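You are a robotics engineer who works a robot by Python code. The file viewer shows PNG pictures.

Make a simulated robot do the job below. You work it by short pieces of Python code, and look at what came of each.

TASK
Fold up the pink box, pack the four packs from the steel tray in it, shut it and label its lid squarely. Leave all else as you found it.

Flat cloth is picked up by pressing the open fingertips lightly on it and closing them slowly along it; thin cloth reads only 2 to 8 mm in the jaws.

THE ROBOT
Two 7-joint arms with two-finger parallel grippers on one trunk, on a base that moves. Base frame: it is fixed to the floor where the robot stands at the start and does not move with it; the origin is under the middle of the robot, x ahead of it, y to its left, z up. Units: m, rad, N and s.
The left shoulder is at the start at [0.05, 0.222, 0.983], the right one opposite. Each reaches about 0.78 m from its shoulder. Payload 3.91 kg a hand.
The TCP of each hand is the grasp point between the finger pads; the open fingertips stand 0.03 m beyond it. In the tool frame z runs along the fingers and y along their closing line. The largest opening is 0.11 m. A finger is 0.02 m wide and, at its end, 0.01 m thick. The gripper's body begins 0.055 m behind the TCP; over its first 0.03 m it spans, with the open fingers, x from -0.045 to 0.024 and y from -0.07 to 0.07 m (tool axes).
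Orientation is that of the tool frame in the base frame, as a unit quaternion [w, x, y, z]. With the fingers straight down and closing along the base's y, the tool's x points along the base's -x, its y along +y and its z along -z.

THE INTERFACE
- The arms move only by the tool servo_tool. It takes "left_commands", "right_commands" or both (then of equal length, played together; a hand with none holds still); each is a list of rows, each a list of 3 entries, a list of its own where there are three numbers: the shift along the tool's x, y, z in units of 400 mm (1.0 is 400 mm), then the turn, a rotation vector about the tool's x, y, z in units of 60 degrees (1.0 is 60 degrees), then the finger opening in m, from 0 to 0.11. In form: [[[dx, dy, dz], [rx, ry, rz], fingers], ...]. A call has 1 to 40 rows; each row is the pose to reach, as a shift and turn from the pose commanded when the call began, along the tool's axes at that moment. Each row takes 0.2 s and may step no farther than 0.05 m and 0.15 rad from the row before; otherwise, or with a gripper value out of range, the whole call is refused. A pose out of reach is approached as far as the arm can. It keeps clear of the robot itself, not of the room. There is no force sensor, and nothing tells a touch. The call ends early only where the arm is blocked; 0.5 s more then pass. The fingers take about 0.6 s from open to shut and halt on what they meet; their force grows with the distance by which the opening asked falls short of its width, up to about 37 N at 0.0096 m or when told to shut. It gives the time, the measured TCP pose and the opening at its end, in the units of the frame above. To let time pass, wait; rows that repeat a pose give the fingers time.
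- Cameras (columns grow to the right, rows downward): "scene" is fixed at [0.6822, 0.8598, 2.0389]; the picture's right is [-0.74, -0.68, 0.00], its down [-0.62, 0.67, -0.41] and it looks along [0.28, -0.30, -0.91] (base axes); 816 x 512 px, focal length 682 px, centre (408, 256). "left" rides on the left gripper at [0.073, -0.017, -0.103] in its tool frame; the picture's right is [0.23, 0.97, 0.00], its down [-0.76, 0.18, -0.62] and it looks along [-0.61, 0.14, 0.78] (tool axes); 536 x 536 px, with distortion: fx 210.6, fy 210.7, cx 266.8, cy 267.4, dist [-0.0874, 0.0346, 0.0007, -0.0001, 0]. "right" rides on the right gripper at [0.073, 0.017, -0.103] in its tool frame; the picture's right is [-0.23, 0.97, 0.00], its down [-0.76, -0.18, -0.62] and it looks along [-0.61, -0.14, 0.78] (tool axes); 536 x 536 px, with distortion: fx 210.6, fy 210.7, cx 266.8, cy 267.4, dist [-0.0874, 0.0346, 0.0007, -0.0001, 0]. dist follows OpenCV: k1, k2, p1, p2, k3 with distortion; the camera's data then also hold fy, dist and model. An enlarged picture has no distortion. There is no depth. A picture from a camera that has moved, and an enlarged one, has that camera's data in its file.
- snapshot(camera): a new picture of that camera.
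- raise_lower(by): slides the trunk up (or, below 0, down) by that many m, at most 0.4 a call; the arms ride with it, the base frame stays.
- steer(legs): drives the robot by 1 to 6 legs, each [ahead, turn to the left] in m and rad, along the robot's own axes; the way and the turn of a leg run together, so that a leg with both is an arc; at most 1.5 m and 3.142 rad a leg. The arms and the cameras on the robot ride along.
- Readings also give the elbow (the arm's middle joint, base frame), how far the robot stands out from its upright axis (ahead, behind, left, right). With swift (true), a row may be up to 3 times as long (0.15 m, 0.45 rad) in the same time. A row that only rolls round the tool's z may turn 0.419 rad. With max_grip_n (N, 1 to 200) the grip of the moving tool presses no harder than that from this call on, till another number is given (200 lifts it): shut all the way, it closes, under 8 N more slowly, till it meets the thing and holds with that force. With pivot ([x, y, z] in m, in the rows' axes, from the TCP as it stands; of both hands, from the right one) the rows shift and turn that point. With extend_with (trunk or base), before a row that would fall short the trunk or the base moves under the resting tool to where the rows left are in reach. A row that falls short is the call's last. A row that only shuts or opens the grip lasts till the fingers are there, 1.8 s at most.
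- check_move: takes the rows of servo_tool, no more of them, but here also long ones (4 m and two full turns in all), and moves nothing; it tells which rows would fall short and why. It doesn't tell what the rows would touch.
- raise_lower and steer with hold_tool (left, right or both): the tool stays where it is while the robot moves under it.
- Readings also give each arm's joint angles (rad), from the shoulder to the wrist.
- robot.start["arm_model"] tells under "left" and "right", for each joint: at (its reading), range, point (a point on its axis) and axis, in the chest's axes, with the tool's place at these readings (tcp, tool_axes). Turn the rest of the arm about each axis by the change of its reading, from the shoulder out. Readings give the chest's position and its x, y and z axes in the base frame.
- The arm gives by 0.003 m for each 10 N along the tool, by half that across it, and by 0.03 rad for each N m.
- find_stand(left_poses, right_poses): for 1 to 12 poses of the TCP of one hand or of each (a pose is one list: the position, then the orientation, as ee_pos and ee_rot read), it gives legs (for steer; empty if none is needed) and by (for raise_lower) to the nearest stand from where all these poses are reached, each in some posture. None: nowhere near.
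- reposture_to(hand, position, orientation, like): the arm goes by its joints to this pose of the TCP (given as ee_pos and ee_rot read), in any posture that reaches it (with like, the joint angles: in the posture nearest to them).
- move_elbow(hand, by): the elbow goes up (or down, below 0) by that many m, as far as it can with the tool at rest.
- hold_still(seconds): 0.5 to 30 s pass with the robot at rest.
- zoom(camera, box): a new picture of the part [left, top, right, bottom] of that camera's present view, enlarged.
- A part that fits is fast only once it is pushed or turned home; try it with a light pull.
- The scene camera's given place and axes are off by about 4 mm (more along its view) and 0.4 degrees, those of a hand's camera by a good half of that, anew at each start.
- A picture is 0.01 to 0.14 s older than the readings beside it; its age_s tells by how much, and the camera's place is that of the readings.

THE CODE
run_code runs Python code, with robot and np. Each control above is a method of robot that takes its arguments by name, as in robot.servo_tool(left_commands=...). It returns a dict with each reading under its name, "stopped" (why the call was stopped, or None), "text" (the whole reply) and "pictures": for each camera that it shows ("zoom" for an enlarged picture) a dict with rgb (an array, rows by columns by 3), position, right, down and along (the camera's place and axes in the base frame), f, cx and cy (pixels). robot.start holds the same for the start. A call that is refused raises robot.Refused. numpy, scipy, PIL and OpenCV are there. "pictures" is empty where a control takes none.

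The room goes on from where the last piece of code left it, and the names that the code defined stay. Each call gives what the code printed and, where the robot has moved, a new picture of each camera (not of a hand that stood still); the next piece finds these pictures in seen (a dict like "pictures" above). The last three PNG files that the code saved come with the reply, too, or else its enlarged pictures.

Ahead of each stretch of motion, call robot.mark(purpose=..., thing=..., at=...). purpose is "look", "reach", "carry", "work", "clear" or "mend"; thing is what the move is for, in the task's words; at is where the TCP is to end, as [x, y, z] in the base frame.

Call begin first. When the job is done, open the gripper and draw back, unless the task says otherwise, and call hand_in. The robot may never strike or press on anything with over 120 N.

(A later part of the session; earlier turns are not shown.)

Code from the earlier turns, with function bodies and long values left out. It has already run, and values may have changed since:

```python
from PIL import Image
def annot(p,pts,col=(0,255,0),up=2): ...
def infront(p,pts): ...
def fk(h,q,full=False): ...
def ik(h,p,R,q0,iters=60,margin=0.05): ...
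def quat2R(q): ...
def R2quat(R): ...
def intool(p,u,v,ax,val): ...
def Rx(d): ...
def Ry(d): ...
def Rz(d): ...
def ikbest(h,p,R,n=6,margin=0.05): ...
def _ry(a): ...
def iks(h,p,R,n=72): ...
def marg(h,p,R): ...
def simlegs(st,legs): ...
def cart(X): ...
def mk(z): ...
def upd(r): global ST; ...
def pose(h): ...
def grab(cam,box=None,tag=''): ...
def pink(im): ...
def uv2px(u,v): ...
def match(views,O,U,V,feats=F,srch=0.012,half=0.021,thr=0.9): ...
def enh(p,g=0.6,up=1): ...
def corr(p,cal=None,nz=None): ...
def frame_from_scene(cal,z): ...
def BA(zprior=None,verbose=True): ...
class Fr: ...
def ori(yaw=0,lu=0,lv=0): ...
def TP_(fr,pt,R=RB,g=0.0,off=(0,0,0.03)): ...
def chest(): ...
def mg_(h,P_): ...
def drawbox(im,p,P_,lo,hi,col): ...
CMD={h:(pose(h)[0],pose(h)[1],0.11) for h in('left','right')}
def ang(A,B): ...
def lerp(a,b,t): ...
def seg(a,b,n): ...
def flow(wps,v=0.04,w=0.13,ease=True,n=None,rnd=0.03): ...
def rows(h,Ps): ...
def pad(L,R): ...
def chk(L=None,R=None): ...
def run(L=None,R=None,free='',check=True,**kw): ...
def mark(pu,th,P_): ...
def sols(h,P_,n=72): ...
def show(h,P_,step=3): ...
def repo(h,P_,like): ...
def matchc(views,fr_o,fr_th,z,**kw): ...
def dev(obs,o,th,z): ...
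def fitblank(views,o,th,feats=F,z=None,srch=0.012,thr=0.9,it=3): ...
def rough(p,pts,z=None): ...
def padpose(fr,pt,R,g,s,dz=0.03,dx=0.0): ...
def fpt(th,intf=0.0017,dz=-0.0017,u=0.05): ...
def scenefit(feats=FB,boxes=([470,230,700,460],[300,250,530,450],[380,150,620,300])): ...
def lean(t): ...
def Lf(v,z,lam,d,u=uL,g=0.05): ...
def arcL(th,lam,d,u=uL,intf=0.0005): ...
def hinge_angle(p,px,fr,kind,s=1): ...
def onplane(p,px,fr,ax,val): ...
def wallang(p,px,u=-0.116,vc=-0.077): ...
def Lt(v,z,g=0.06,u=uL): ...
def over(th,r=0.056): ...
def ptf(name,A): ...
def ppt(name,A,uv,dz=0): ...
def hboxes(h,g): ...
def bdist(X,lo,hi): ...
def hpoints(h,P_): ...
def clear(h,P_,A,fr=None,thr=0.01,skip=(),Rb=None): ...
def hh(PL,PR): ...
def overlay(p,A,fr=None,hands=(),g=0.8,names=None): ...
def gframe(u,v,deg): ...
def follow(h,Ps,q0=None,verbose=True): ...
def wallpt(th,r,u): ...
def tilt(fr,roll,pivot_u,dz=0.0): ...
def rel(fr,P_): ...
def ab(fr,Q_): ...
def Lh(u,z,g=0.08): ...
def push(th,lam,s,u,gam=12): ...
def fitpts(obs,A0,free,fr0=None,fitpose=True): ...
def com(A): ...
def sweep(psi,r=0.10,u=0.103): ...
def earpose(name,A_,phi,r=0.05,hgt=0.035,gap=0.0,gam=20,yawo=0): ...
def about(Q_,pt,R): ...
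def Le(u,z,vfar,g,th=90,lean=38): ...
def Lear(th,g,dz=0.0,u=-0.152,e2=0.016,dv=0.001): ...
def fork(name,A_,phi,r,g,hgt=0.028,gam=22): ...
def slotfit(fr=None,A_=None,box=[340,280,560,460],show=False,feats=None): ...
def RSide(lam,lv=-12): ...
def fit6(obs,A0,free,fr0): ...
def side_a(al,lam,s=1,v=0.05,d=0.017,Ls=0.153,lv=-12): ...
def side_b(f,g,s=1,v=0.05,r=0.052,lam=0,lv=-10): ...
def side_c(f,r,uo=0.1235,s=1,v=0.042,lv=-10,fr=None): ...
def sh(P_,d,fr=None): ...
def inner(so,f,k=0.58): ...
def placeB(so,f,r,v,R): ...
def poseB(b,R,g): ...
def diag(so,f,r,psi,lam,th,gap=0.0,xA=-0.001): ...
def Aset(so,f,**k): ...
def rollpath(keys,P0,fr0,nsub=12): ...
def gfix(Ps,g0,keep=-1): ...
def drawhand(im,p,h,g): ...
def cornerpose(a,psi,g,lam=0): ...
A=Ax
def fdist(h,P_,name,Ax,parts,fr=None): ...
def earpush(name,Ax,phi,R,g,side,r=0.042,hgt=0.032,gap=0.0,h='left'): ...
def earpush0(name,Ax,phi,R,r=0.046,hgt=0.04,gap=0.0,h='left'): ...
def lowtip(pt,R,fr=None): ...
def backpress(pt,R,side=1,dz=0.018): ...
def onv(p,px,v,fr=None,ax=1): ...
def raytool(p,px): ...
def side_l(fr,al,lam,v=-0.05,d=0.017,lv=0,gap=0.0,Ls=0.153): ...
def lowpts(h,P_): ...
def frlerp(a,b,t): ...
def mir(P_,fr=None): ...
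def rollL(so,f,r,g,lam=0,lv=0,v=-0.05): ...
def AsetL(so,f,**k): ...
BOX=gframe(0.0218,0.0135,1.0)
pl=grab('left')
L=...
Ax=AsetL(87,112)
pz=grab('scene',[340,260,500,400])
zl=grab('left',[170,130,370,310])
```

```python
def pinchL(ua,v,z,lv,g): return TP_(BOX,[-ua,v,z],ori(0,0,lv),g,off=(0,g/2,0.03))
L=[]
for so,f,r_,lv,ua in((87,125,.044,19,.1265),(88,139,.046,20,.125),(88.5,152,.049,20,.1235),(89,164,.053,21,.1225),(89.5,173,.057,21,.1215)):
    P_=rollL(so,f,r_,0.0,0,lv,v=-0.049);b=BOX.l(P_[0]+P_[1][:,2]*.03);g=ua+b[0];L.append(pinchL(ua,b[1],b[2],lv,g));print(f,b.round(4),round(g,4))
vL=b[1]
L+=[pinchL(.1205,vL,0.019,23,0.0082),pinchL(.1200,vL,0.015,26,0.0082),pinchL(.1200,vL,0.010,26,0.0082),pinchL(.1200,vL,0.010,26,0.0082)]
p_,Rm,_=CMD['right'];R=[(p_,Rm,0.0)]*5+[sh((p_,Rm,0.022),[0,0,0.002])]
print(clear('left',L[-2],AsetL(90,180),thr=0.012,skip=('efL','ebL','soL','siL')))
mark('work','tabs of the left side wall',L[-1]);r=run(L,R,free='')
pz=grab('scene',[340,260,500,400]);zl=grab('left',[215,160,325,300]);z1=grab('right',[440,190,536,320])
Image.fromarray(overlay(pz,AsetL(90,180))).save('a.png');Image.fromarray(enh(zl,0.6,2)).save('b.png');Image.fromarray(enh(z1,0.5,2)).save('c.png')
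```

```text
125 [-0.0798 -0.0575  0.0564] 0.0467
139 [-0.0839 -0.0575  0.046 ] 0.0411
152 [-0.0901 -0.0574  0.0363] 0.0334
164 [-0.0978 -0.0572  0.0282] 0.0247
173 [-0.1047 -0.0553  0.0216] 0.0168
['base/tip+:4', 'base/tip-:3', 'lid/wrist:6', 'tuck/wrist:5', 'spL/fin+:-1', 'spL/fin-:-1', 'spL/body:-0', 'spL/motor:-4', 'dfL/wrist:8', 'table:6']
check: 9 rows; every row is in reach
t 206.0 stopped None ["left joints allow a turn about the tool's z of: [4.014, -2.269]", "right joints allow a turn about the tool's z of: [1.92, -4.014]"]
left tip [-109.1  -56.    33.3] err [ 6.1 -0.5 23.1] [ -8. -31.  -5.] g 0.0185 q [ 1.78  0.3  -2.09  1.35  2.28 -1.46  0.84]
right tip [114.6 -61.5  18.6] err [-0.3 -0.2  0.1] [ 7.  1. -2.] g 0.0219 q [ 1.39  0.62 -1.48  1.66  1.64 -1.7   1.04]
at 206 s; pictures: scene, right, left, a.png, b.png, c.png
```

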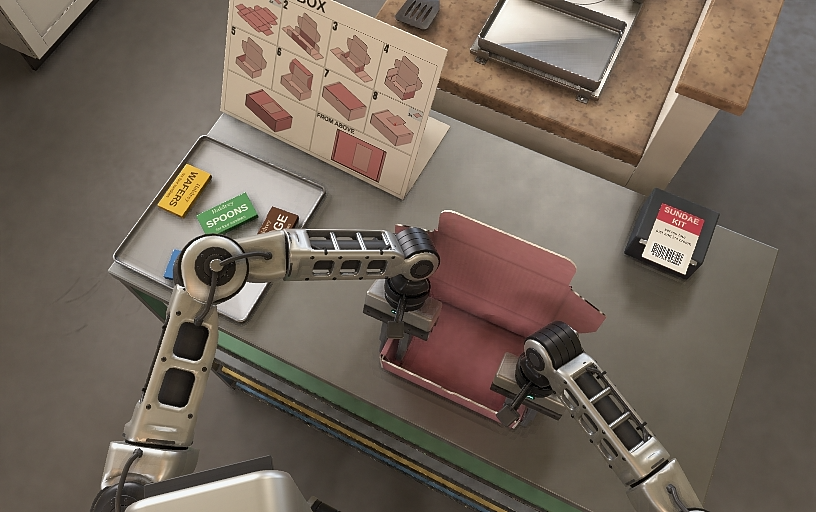

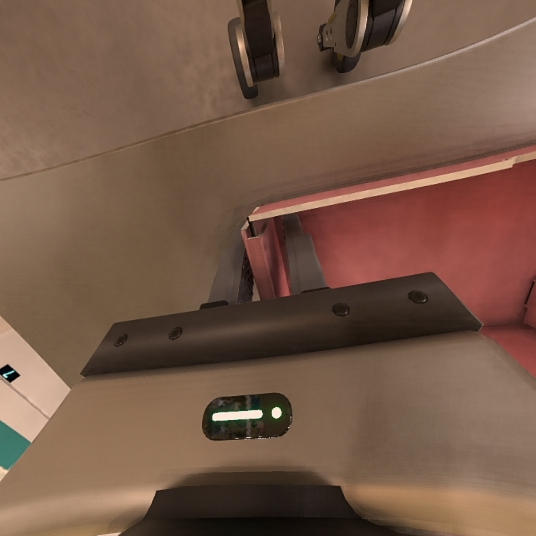

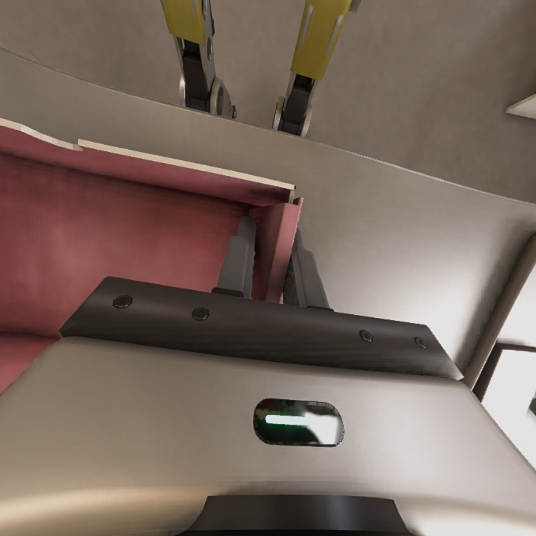

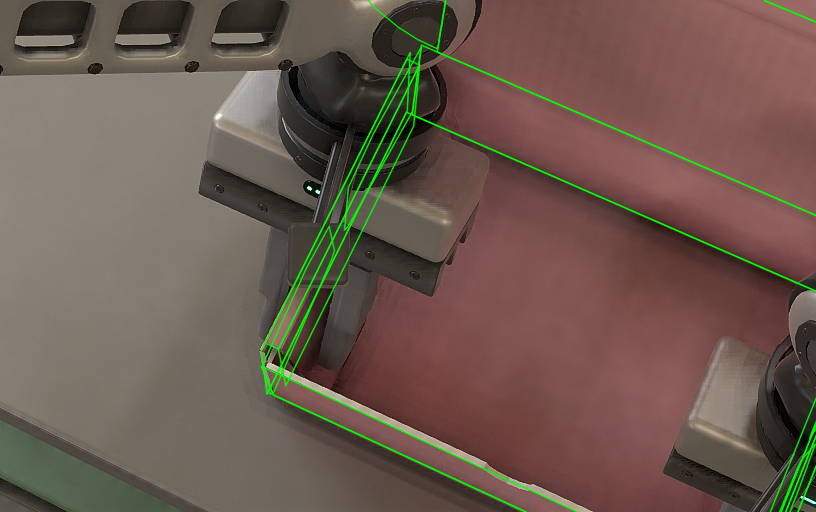

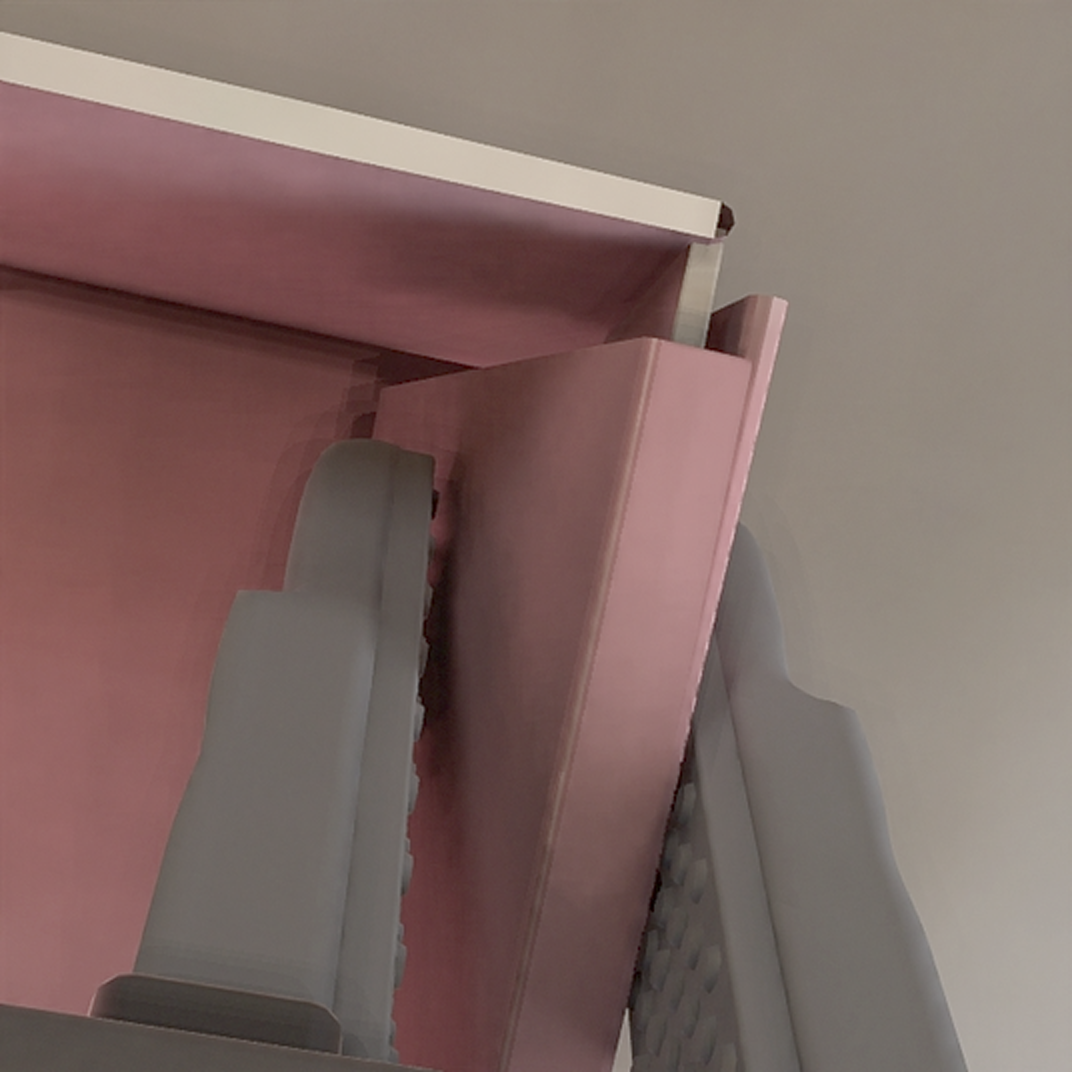

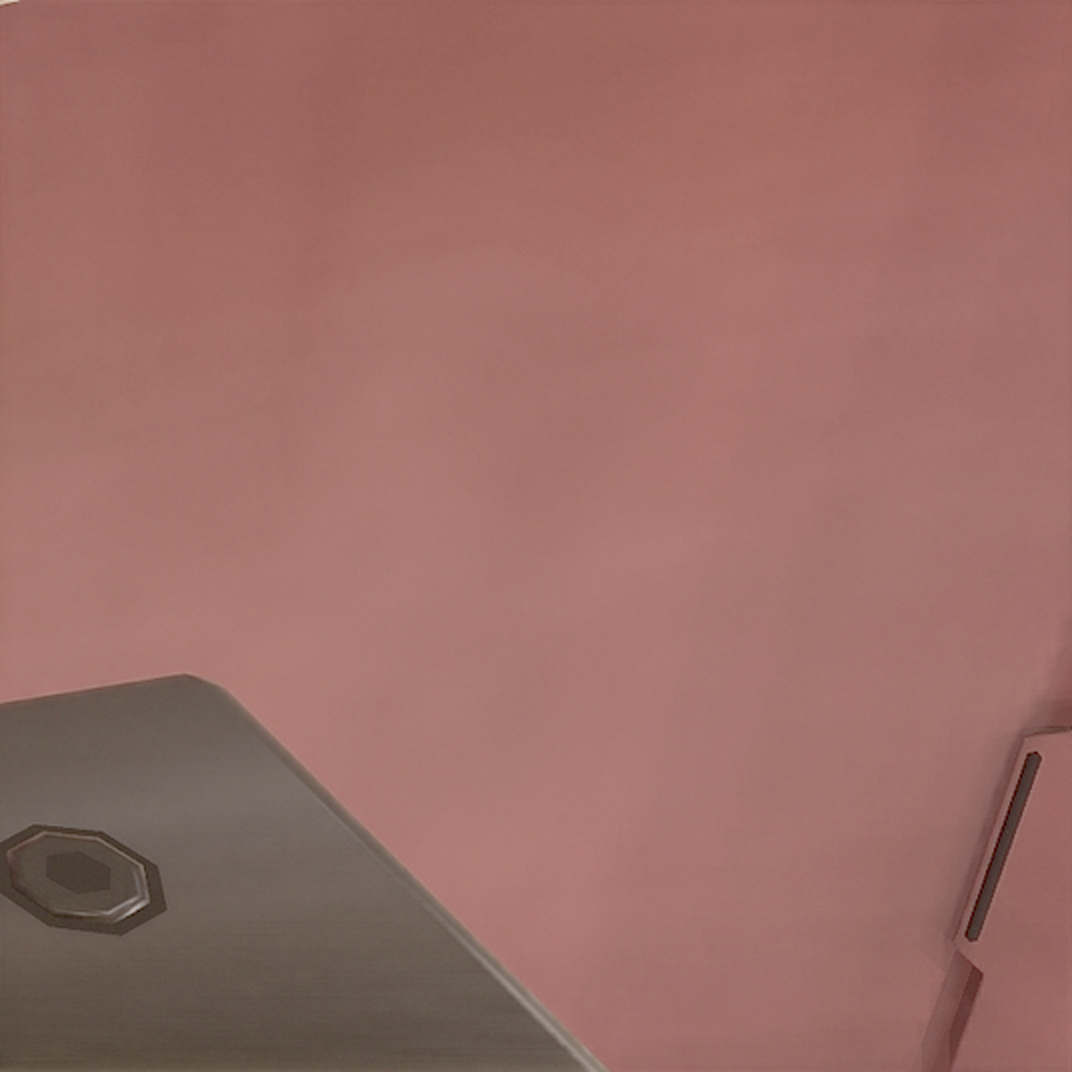

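```python
L=[pinchL(ua,vL,z,25,g) for ua,z,g in((.121,0.025,0.019),(.1215,0.032,0.019),(.1215,0.033,0.019),(.1212,0.035,0.0155),(.121,0.037,0.012),(.120,0.038,0.008),(.120,0.038,0.008))]
p_,Rm,_=CMD['right'];R=[(p_,Rm,0.022),sh((p_,Rm,0.0),[0,0,-0.001])]
mark('mend','tabs of the left side wall',L[-1]);r=run(L,R,free='')
zl=grab('left',[215,160,325,300]);z1=grab('right',[476,250,536,330])
Image.fromarray(enh(zl,0.6,2)).save('b.png');Image.fromarray(enh(z1,0.5,2)).save('c.png')
```

```text
check: 7 rows; every row is in reach
t 207.6 stopped None ["left joints allow a turn about the tool's z of: [4.014, -2.269]", "right joints allow a turn about the tool's z of: [1.92, -4.014]"]
left tip [-115.2  -54.3   36.6] err [ 1.   1.  -1.4] [ 2.  5. -3.] g 0.0104 q [ 1.81  0.31 -2.1   1.4   2.26 -1.44  0.88]
right tip [114.3 -57.6  18.9] err [0.2 3.8 1.4] [ 1. 29. -6.] g 0.0086 q [ 1.38  0.63 -1.47  1.66  1.65 -1.68  1.02]
at 208 s; pictures: scene, right, left, b.png, c.png
```

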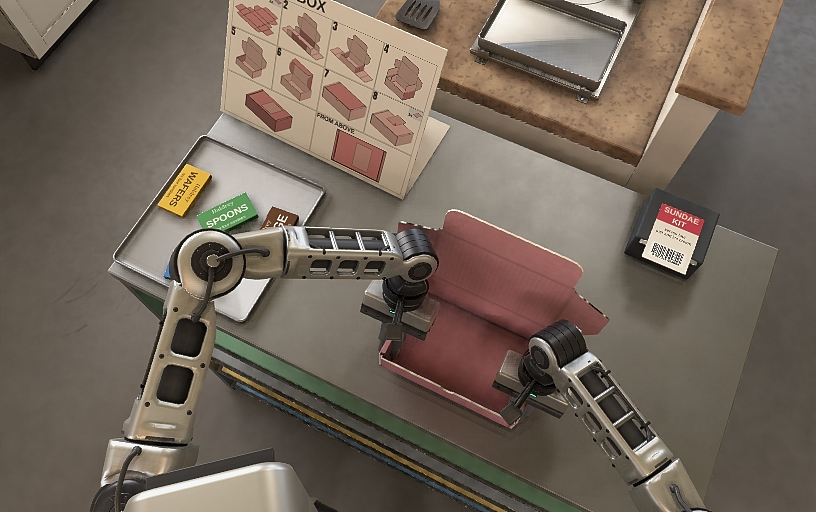

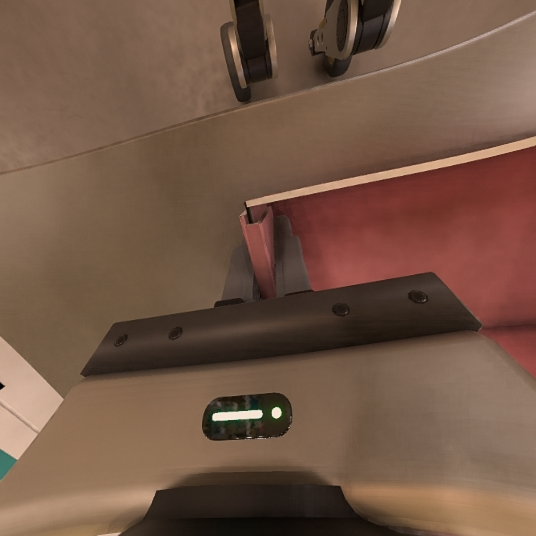

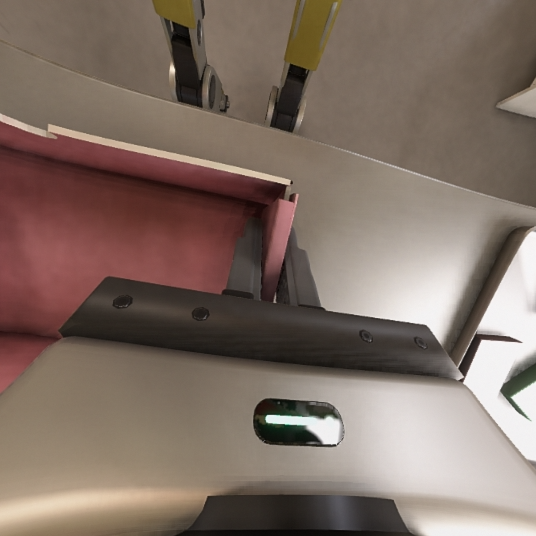

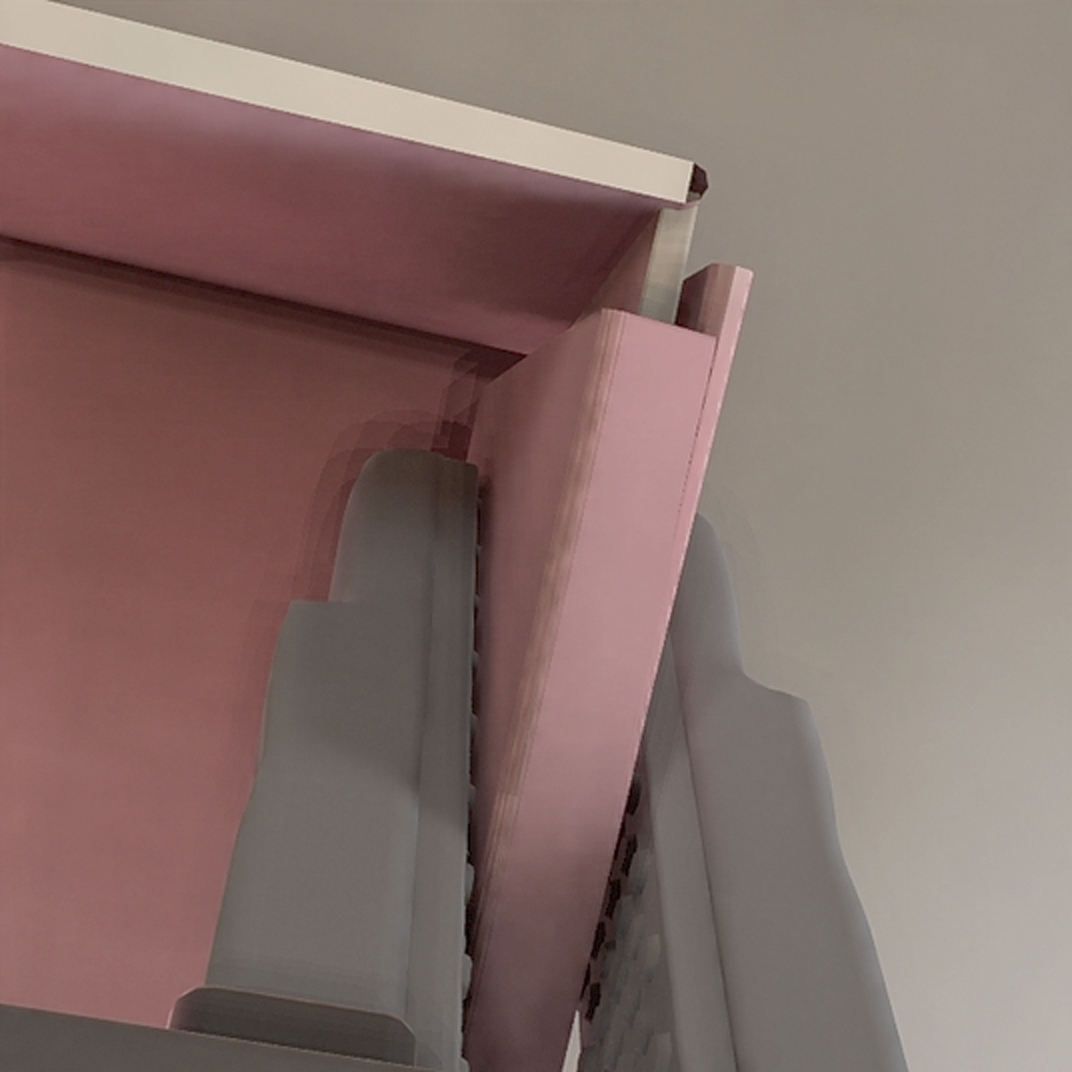

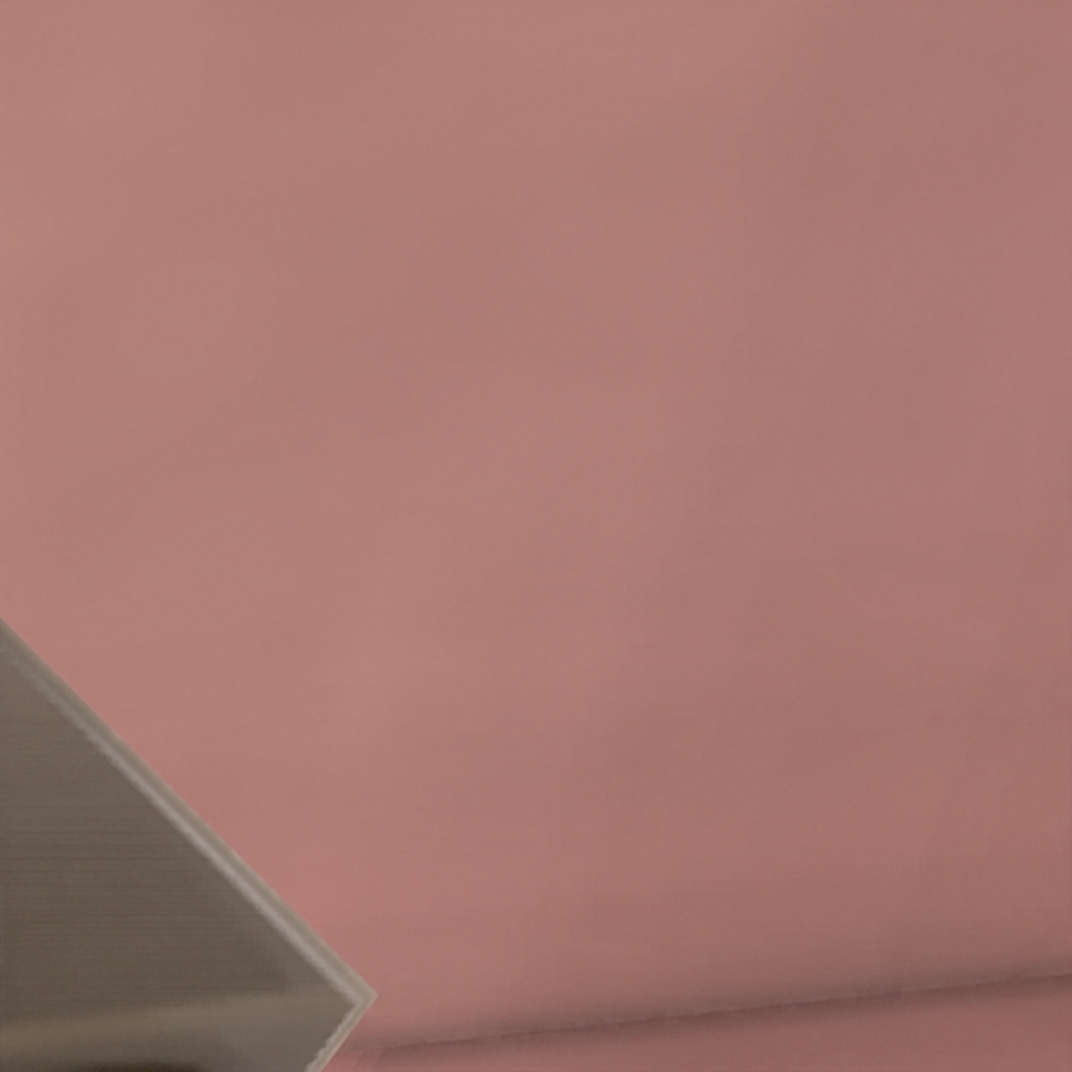

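```python
zs=grab('scene',[372,285,442,375]);Image.fromarray(enh(zs,0.45,2)).save('a.png')
z1=grab('right',[486,260,536,330]);Image.fromarray(enh(z1,0.5,2)).save('c.png')
zl=grab('left',[238,190,288,250]);Image.fromarray(enh(zl,0.4,2)).save('b.png')
```

```text
at 208 s; pictures: a.png, c.png, b.png
```

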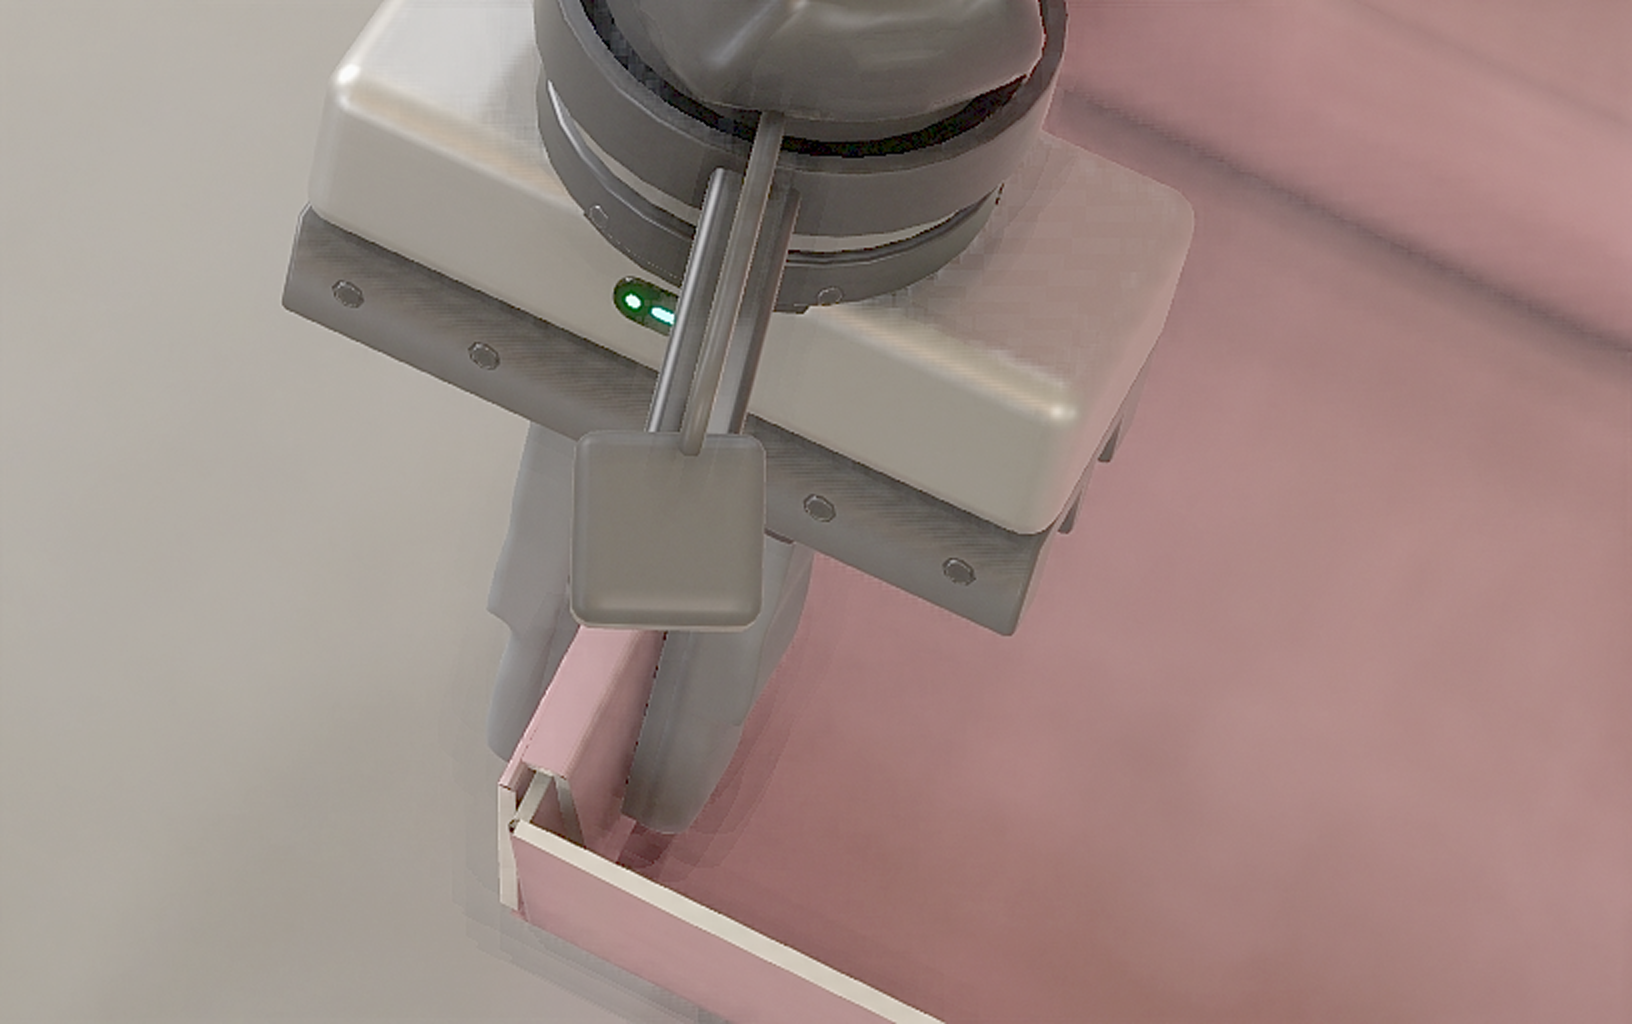

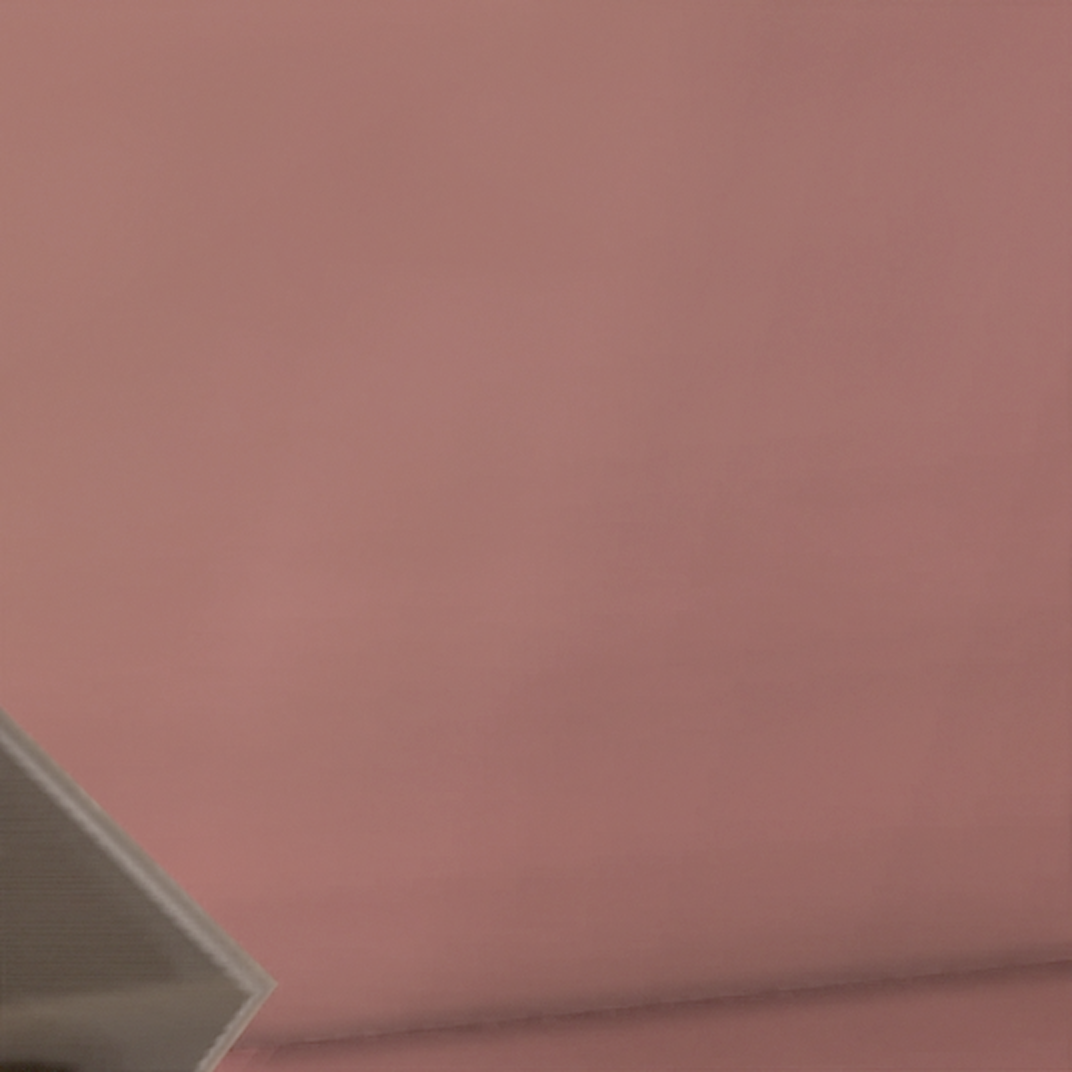

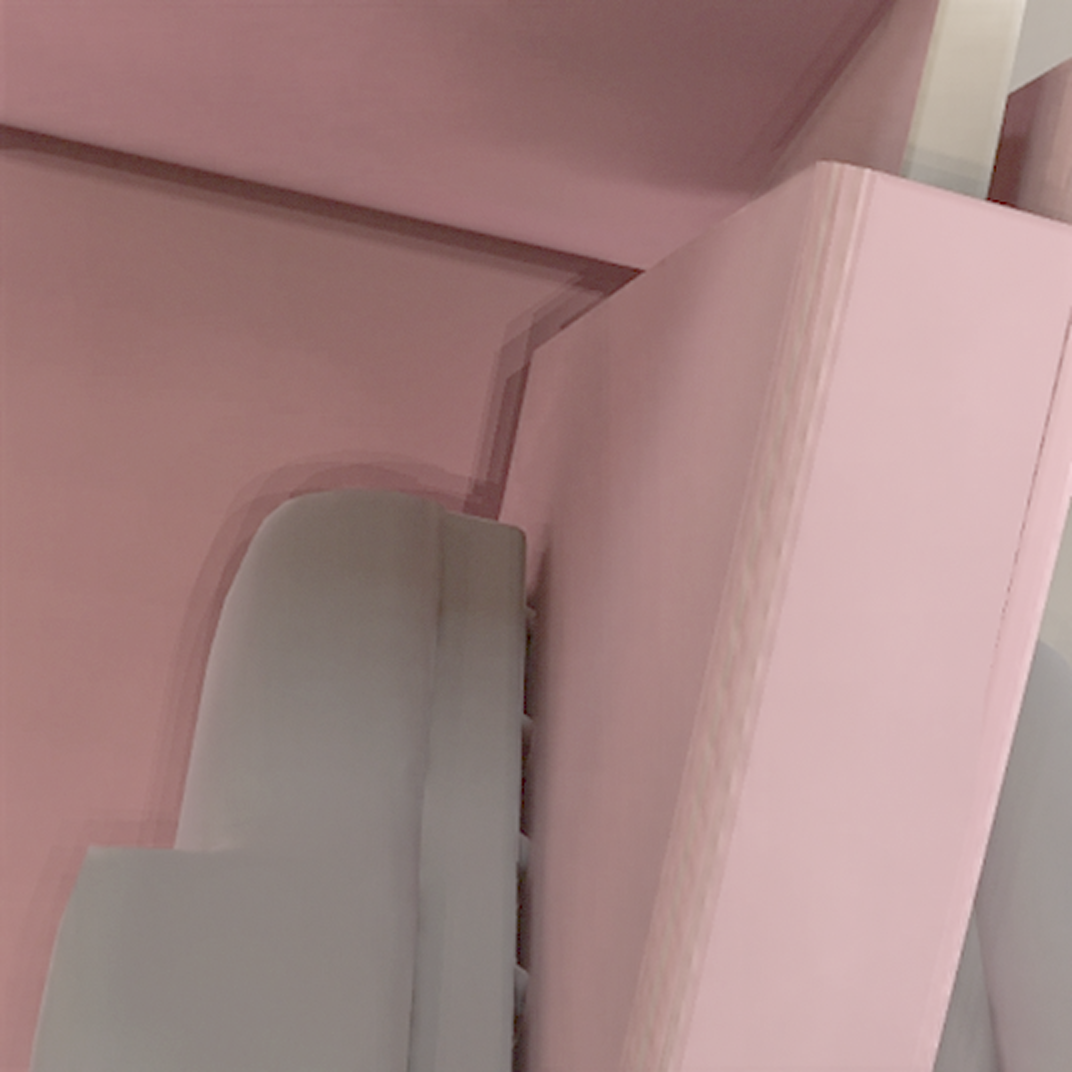

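```python
zw=grab('left',[215,160,325,300])
for n,p,px,z in[('inner foot',zl,(535,350),0.009),('inner top',zl,(818,162),0.081),('outer top out',zw,(753,272),0.0775),('outer top in',zw,(712,264),0.0775),('pad tip',zl,(526,532),0.0407),('front foot a',zl,(0,125),0.0045),('front foot b',zl,(640,270),0.0045),('front top corner',zw,(700,185),0.077)]:
    print(n,(onv(p,(px[0]/2,px[1]/2),z,ax=2)*1000).round(1))
P0=pose('left');print('pads',BOX.l(P0[0]+P0[1]@[0,-.0052,.03]),BOX.l(P0[0]+P0[1]@[0,.0052,.03]))
```

```text
inner foot [-111.8  -71.4    9. ]
inner top [-112.8  -75.1   81. ]
outer top out [-122.8  -79.8   77.5]
outer top in [-119.9  -79.7   77.5]
pad tip [-110.3  -63.5   40.7]
front foot a [-85.9 -76.4   4.5]
front foot b [-116.3  -76.1    4.5]
front top corner [-118.1  -84.4   77. ]
pads [-0.10996971 -0.05432695  0.03656341] [-0.12036951 -0.05429108  0.03661735]
at 208 s; pictures: 502_zoom.png
```

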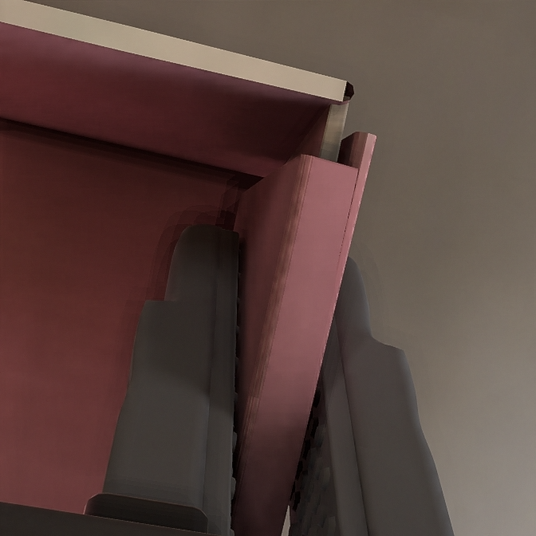

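```python
def pinchC(z,lv,g,u=-0.1160): return TP_(BOX,[u,vL,z],ori(0,0,lv),g)
L=[pinchC(0.038,25,0.0045),pinchC(0.038,25,0.0045),pinchC(0.036,25,0.0085),pinchC(0.029,25.5,0.0085),pinchC(0.022,26,0.0085),pinchC(0.016,26,0.0085),pinchC(0.011,26,0.0085),pinchC(0.011,26,0.0085)]
p_,Rm,_=CMD['right'];R=[(p_,Rm,0.0)]*2+[sh((p_,Rm,0.022),[0,0,0.001])]
mark('work','tabs of the left side wall',L[-1]);r=run(L,R,free='')
zw=grab('left',[215,160,325,300]);zs=grab('scene',[362,315,422,385]);Image.fromarray(enh(zs,0.45,1)).save('a.png');Image.fromarray(enh(zw,0.55,2)).save('b.png')
```

```text
check: 8 rows; every row is in reach
t 210.2 stopped None ["left joints allow a turn about the tool's z of: [4.014, -2.269]", "right joints allow a turn about the tool's z of: [1.92, -4.014]"]
left tip [-114.9  -53.1   20.5] err [1.1 2.  9.6] [ 9. -0.  4.] g 0.009 q [ 1.77  0.3  -2.1   1.36  2.24 -1.44  0.86]
right tip [116.4 -61.   19.4] err [1.4 0.4 0.9] [2. 1. 0.] g 0.022 q [ 1.38  0.63 -1.48  1.67  1.64 -1.7   1.04]
at 210 s; pictures: scene, right, left, a.png, b.png
```

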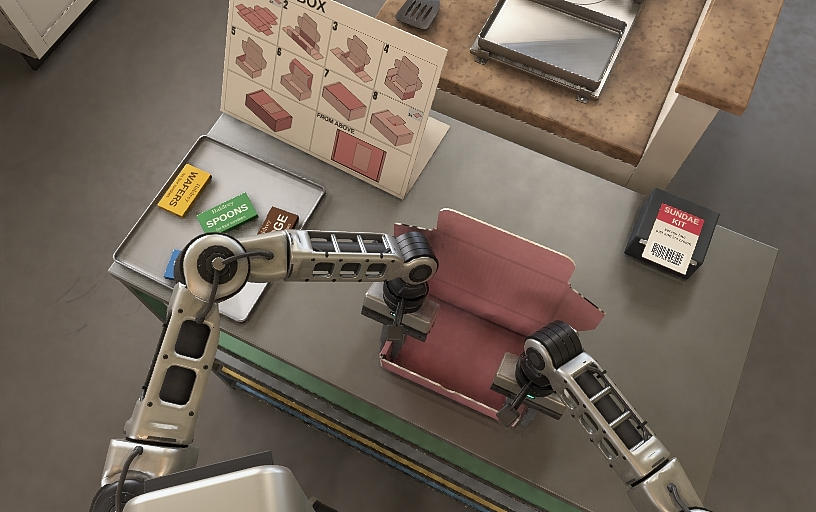

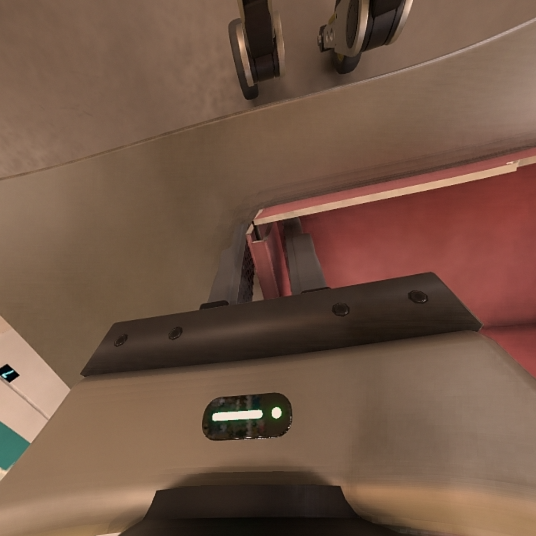

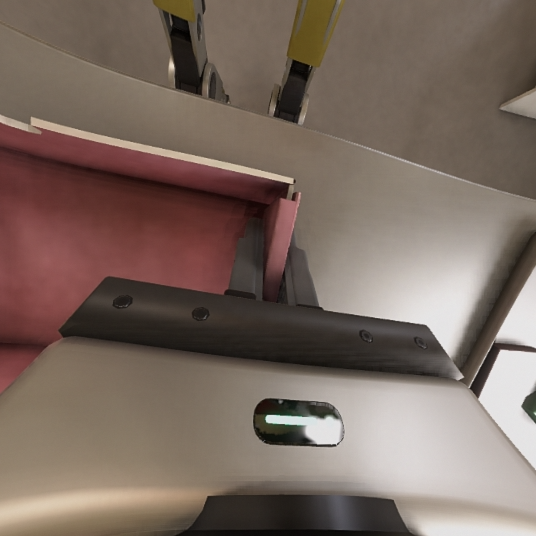

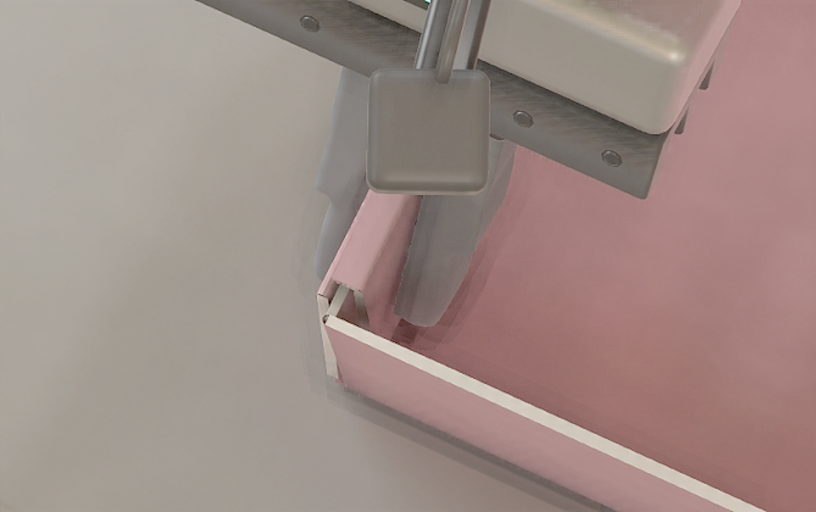

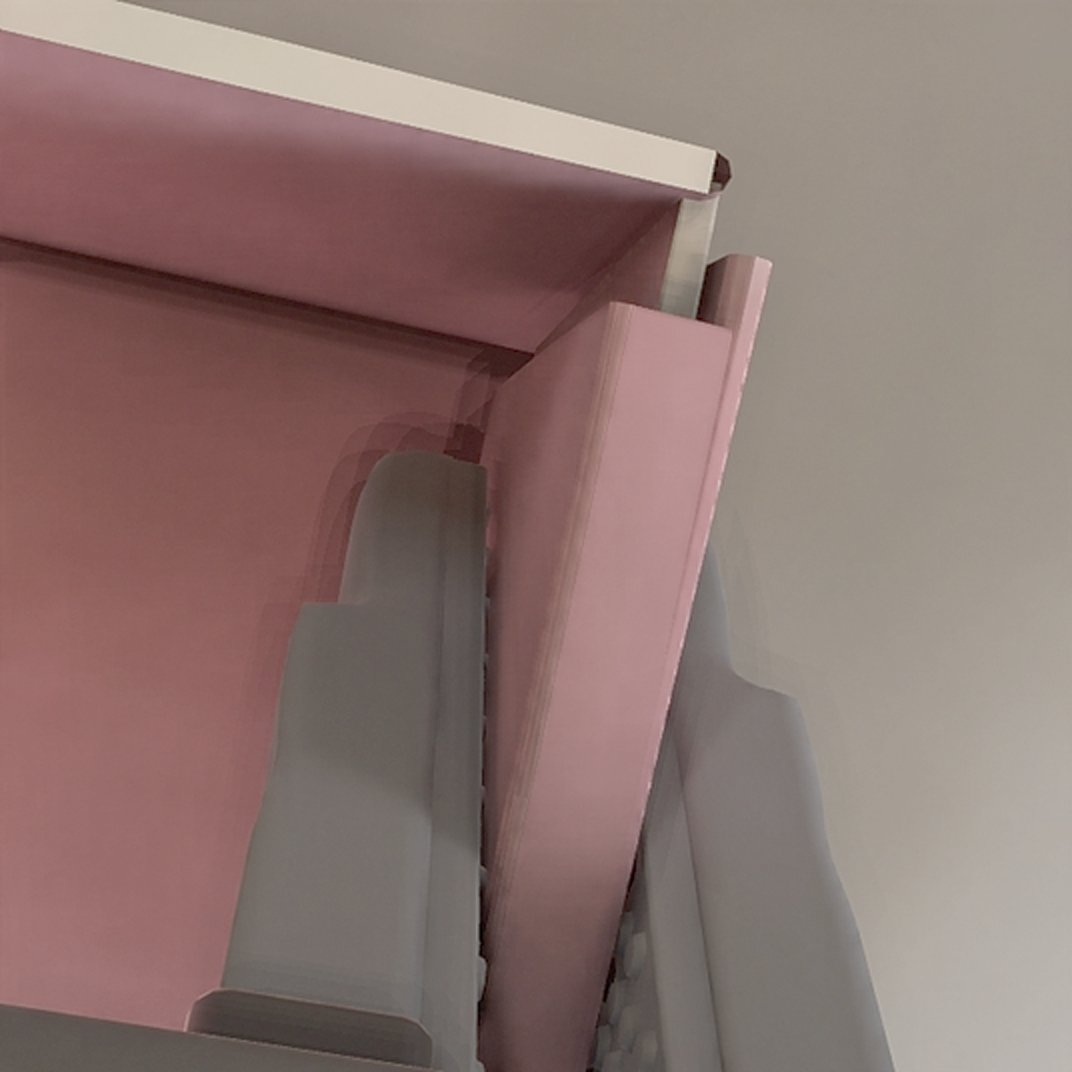

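```python
L=[pinchC(0.007,26,0.0085),pinchC(0.0035,26,0.0085),pinchC(0.0035,26,0.0085)]
r=run(L,free='')
zw=grab('left',[215,160,325,300]);zs=grab('scene',[362,315,422,385]);Image.fromarray(enh(zs,0.45,1)).save('a.png');Image.fromarray(enh(zw,0.55,2)).save('b.png')
```

```text
check: 3 rows; every row is in reach
t 211.2 stopped None ["left joints allow a turn about the tool's z of: [4.014, -2.269]"]
left tip [-113.9  -51.3   11. ] err [2.  3.1 7.9] [33. -1.  3.] g 0.0093 q [ 1.76  0.3  -2.11  1.38  2.22 -1.4   0.87]
right tip [116.6 -60.8  19.5] err [1.6 0.7 1. ] [2. 1. 0.] g 0.022 q [ 1.38  0.63 -1.48  1.67  1.64 -1.7   1.04]
at 211 s; pictures: scene, left, a.png, b.png
```

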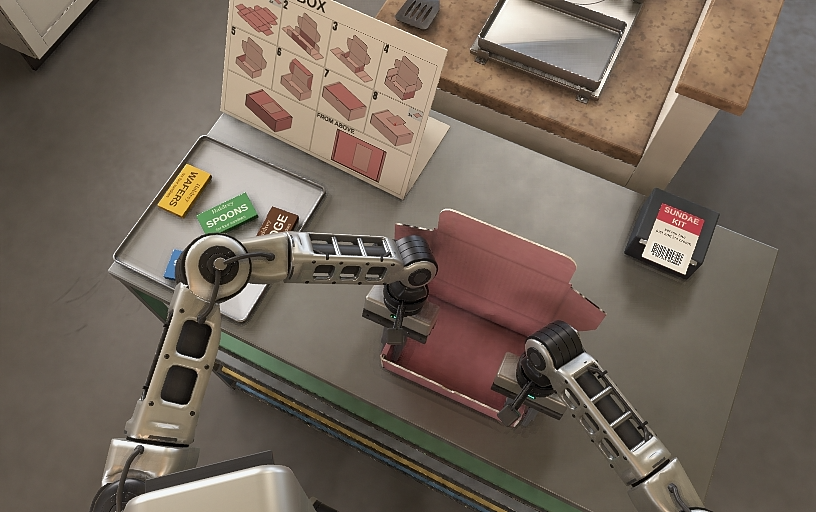

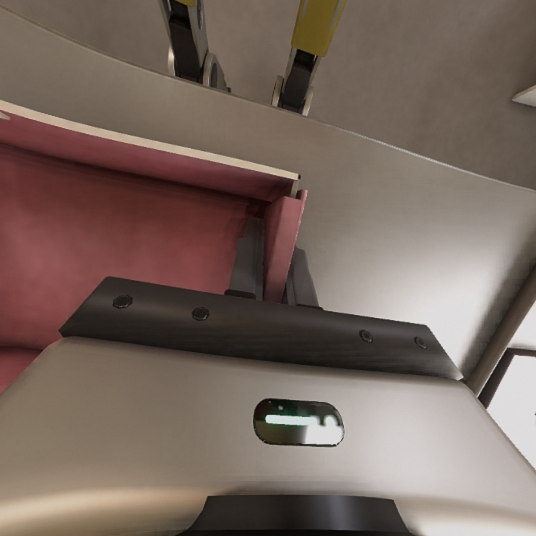

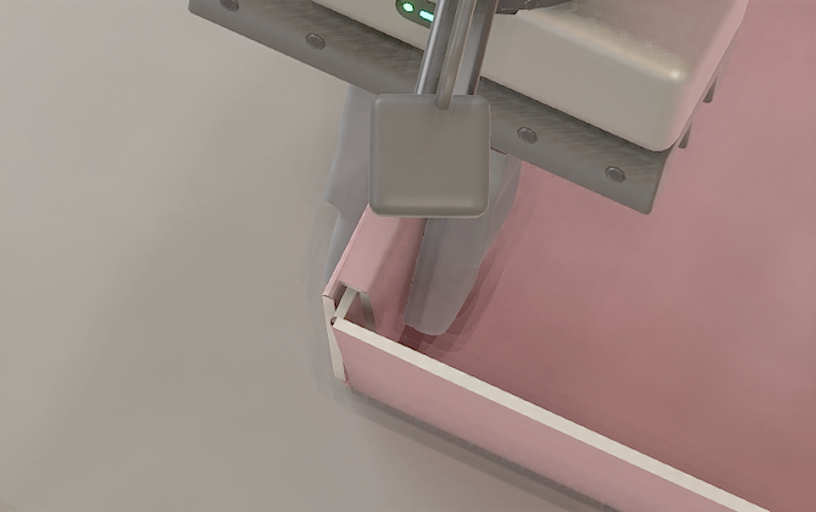

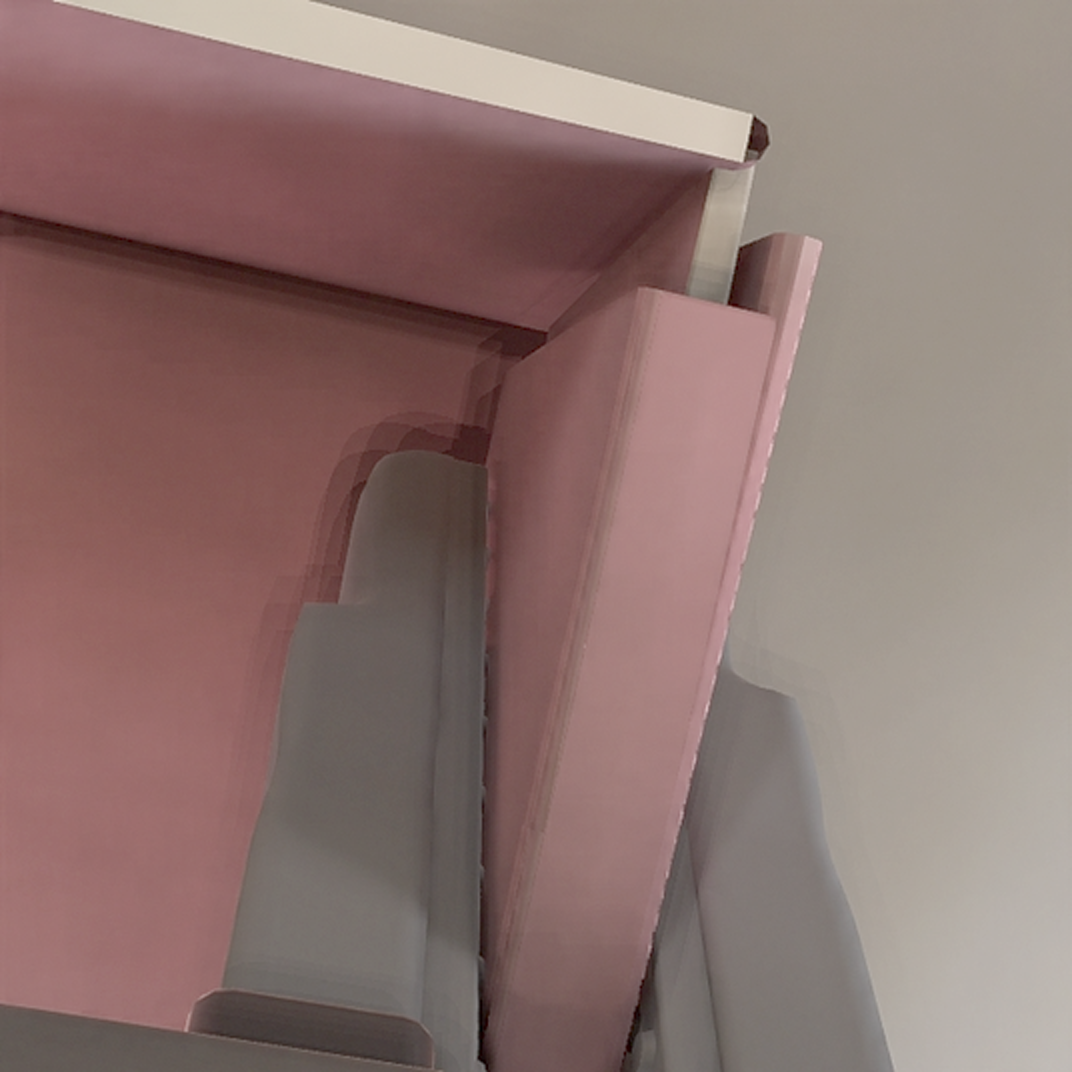

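```python
L=[pinchC(0.0005,26,0.0085),pinchC(0.0005,26,0.0085),pinchC(0.011,25.5,0.0085),pinchC(0.017,22,0.014,-0.115),pinchC(0.022,17,0.022,-0.1115),pinchC(0.022,17,0.022,-0.1115)]
r=run(L,free='l')
zw=grab('left',[215,160,325,300]);zs=grab('scene',[360,260,560,440]);Image.fromarray(enh(zs,0.55,2)).save('a.png');Image.fromarray(enh(zw,0.55,2)).save('b.png')
```

```text
check: 6 rows; every row is in reach
t 213.4 stopped None ["left joints allow a turn about the tool's z of: [4.014, -2.269]"]
left tip [-112.   -54.7   21.9] err [-0.4  0.6 -0.1] [ 1.  2. -1.] g 0.022 q [ 1.86  0.34 -2.14  1.54  2.15 -1.28  0.97]
right tip [114.6 -60.5  18.5] err [-0.4  1.   0. ] [ 1. -0.  0.] g 0.022 q [ 1.39  0.63 -1.48  1.67  1.65 -1.7   1.04]
at 213 s; pictures: scene, left, a.png, b.png
```

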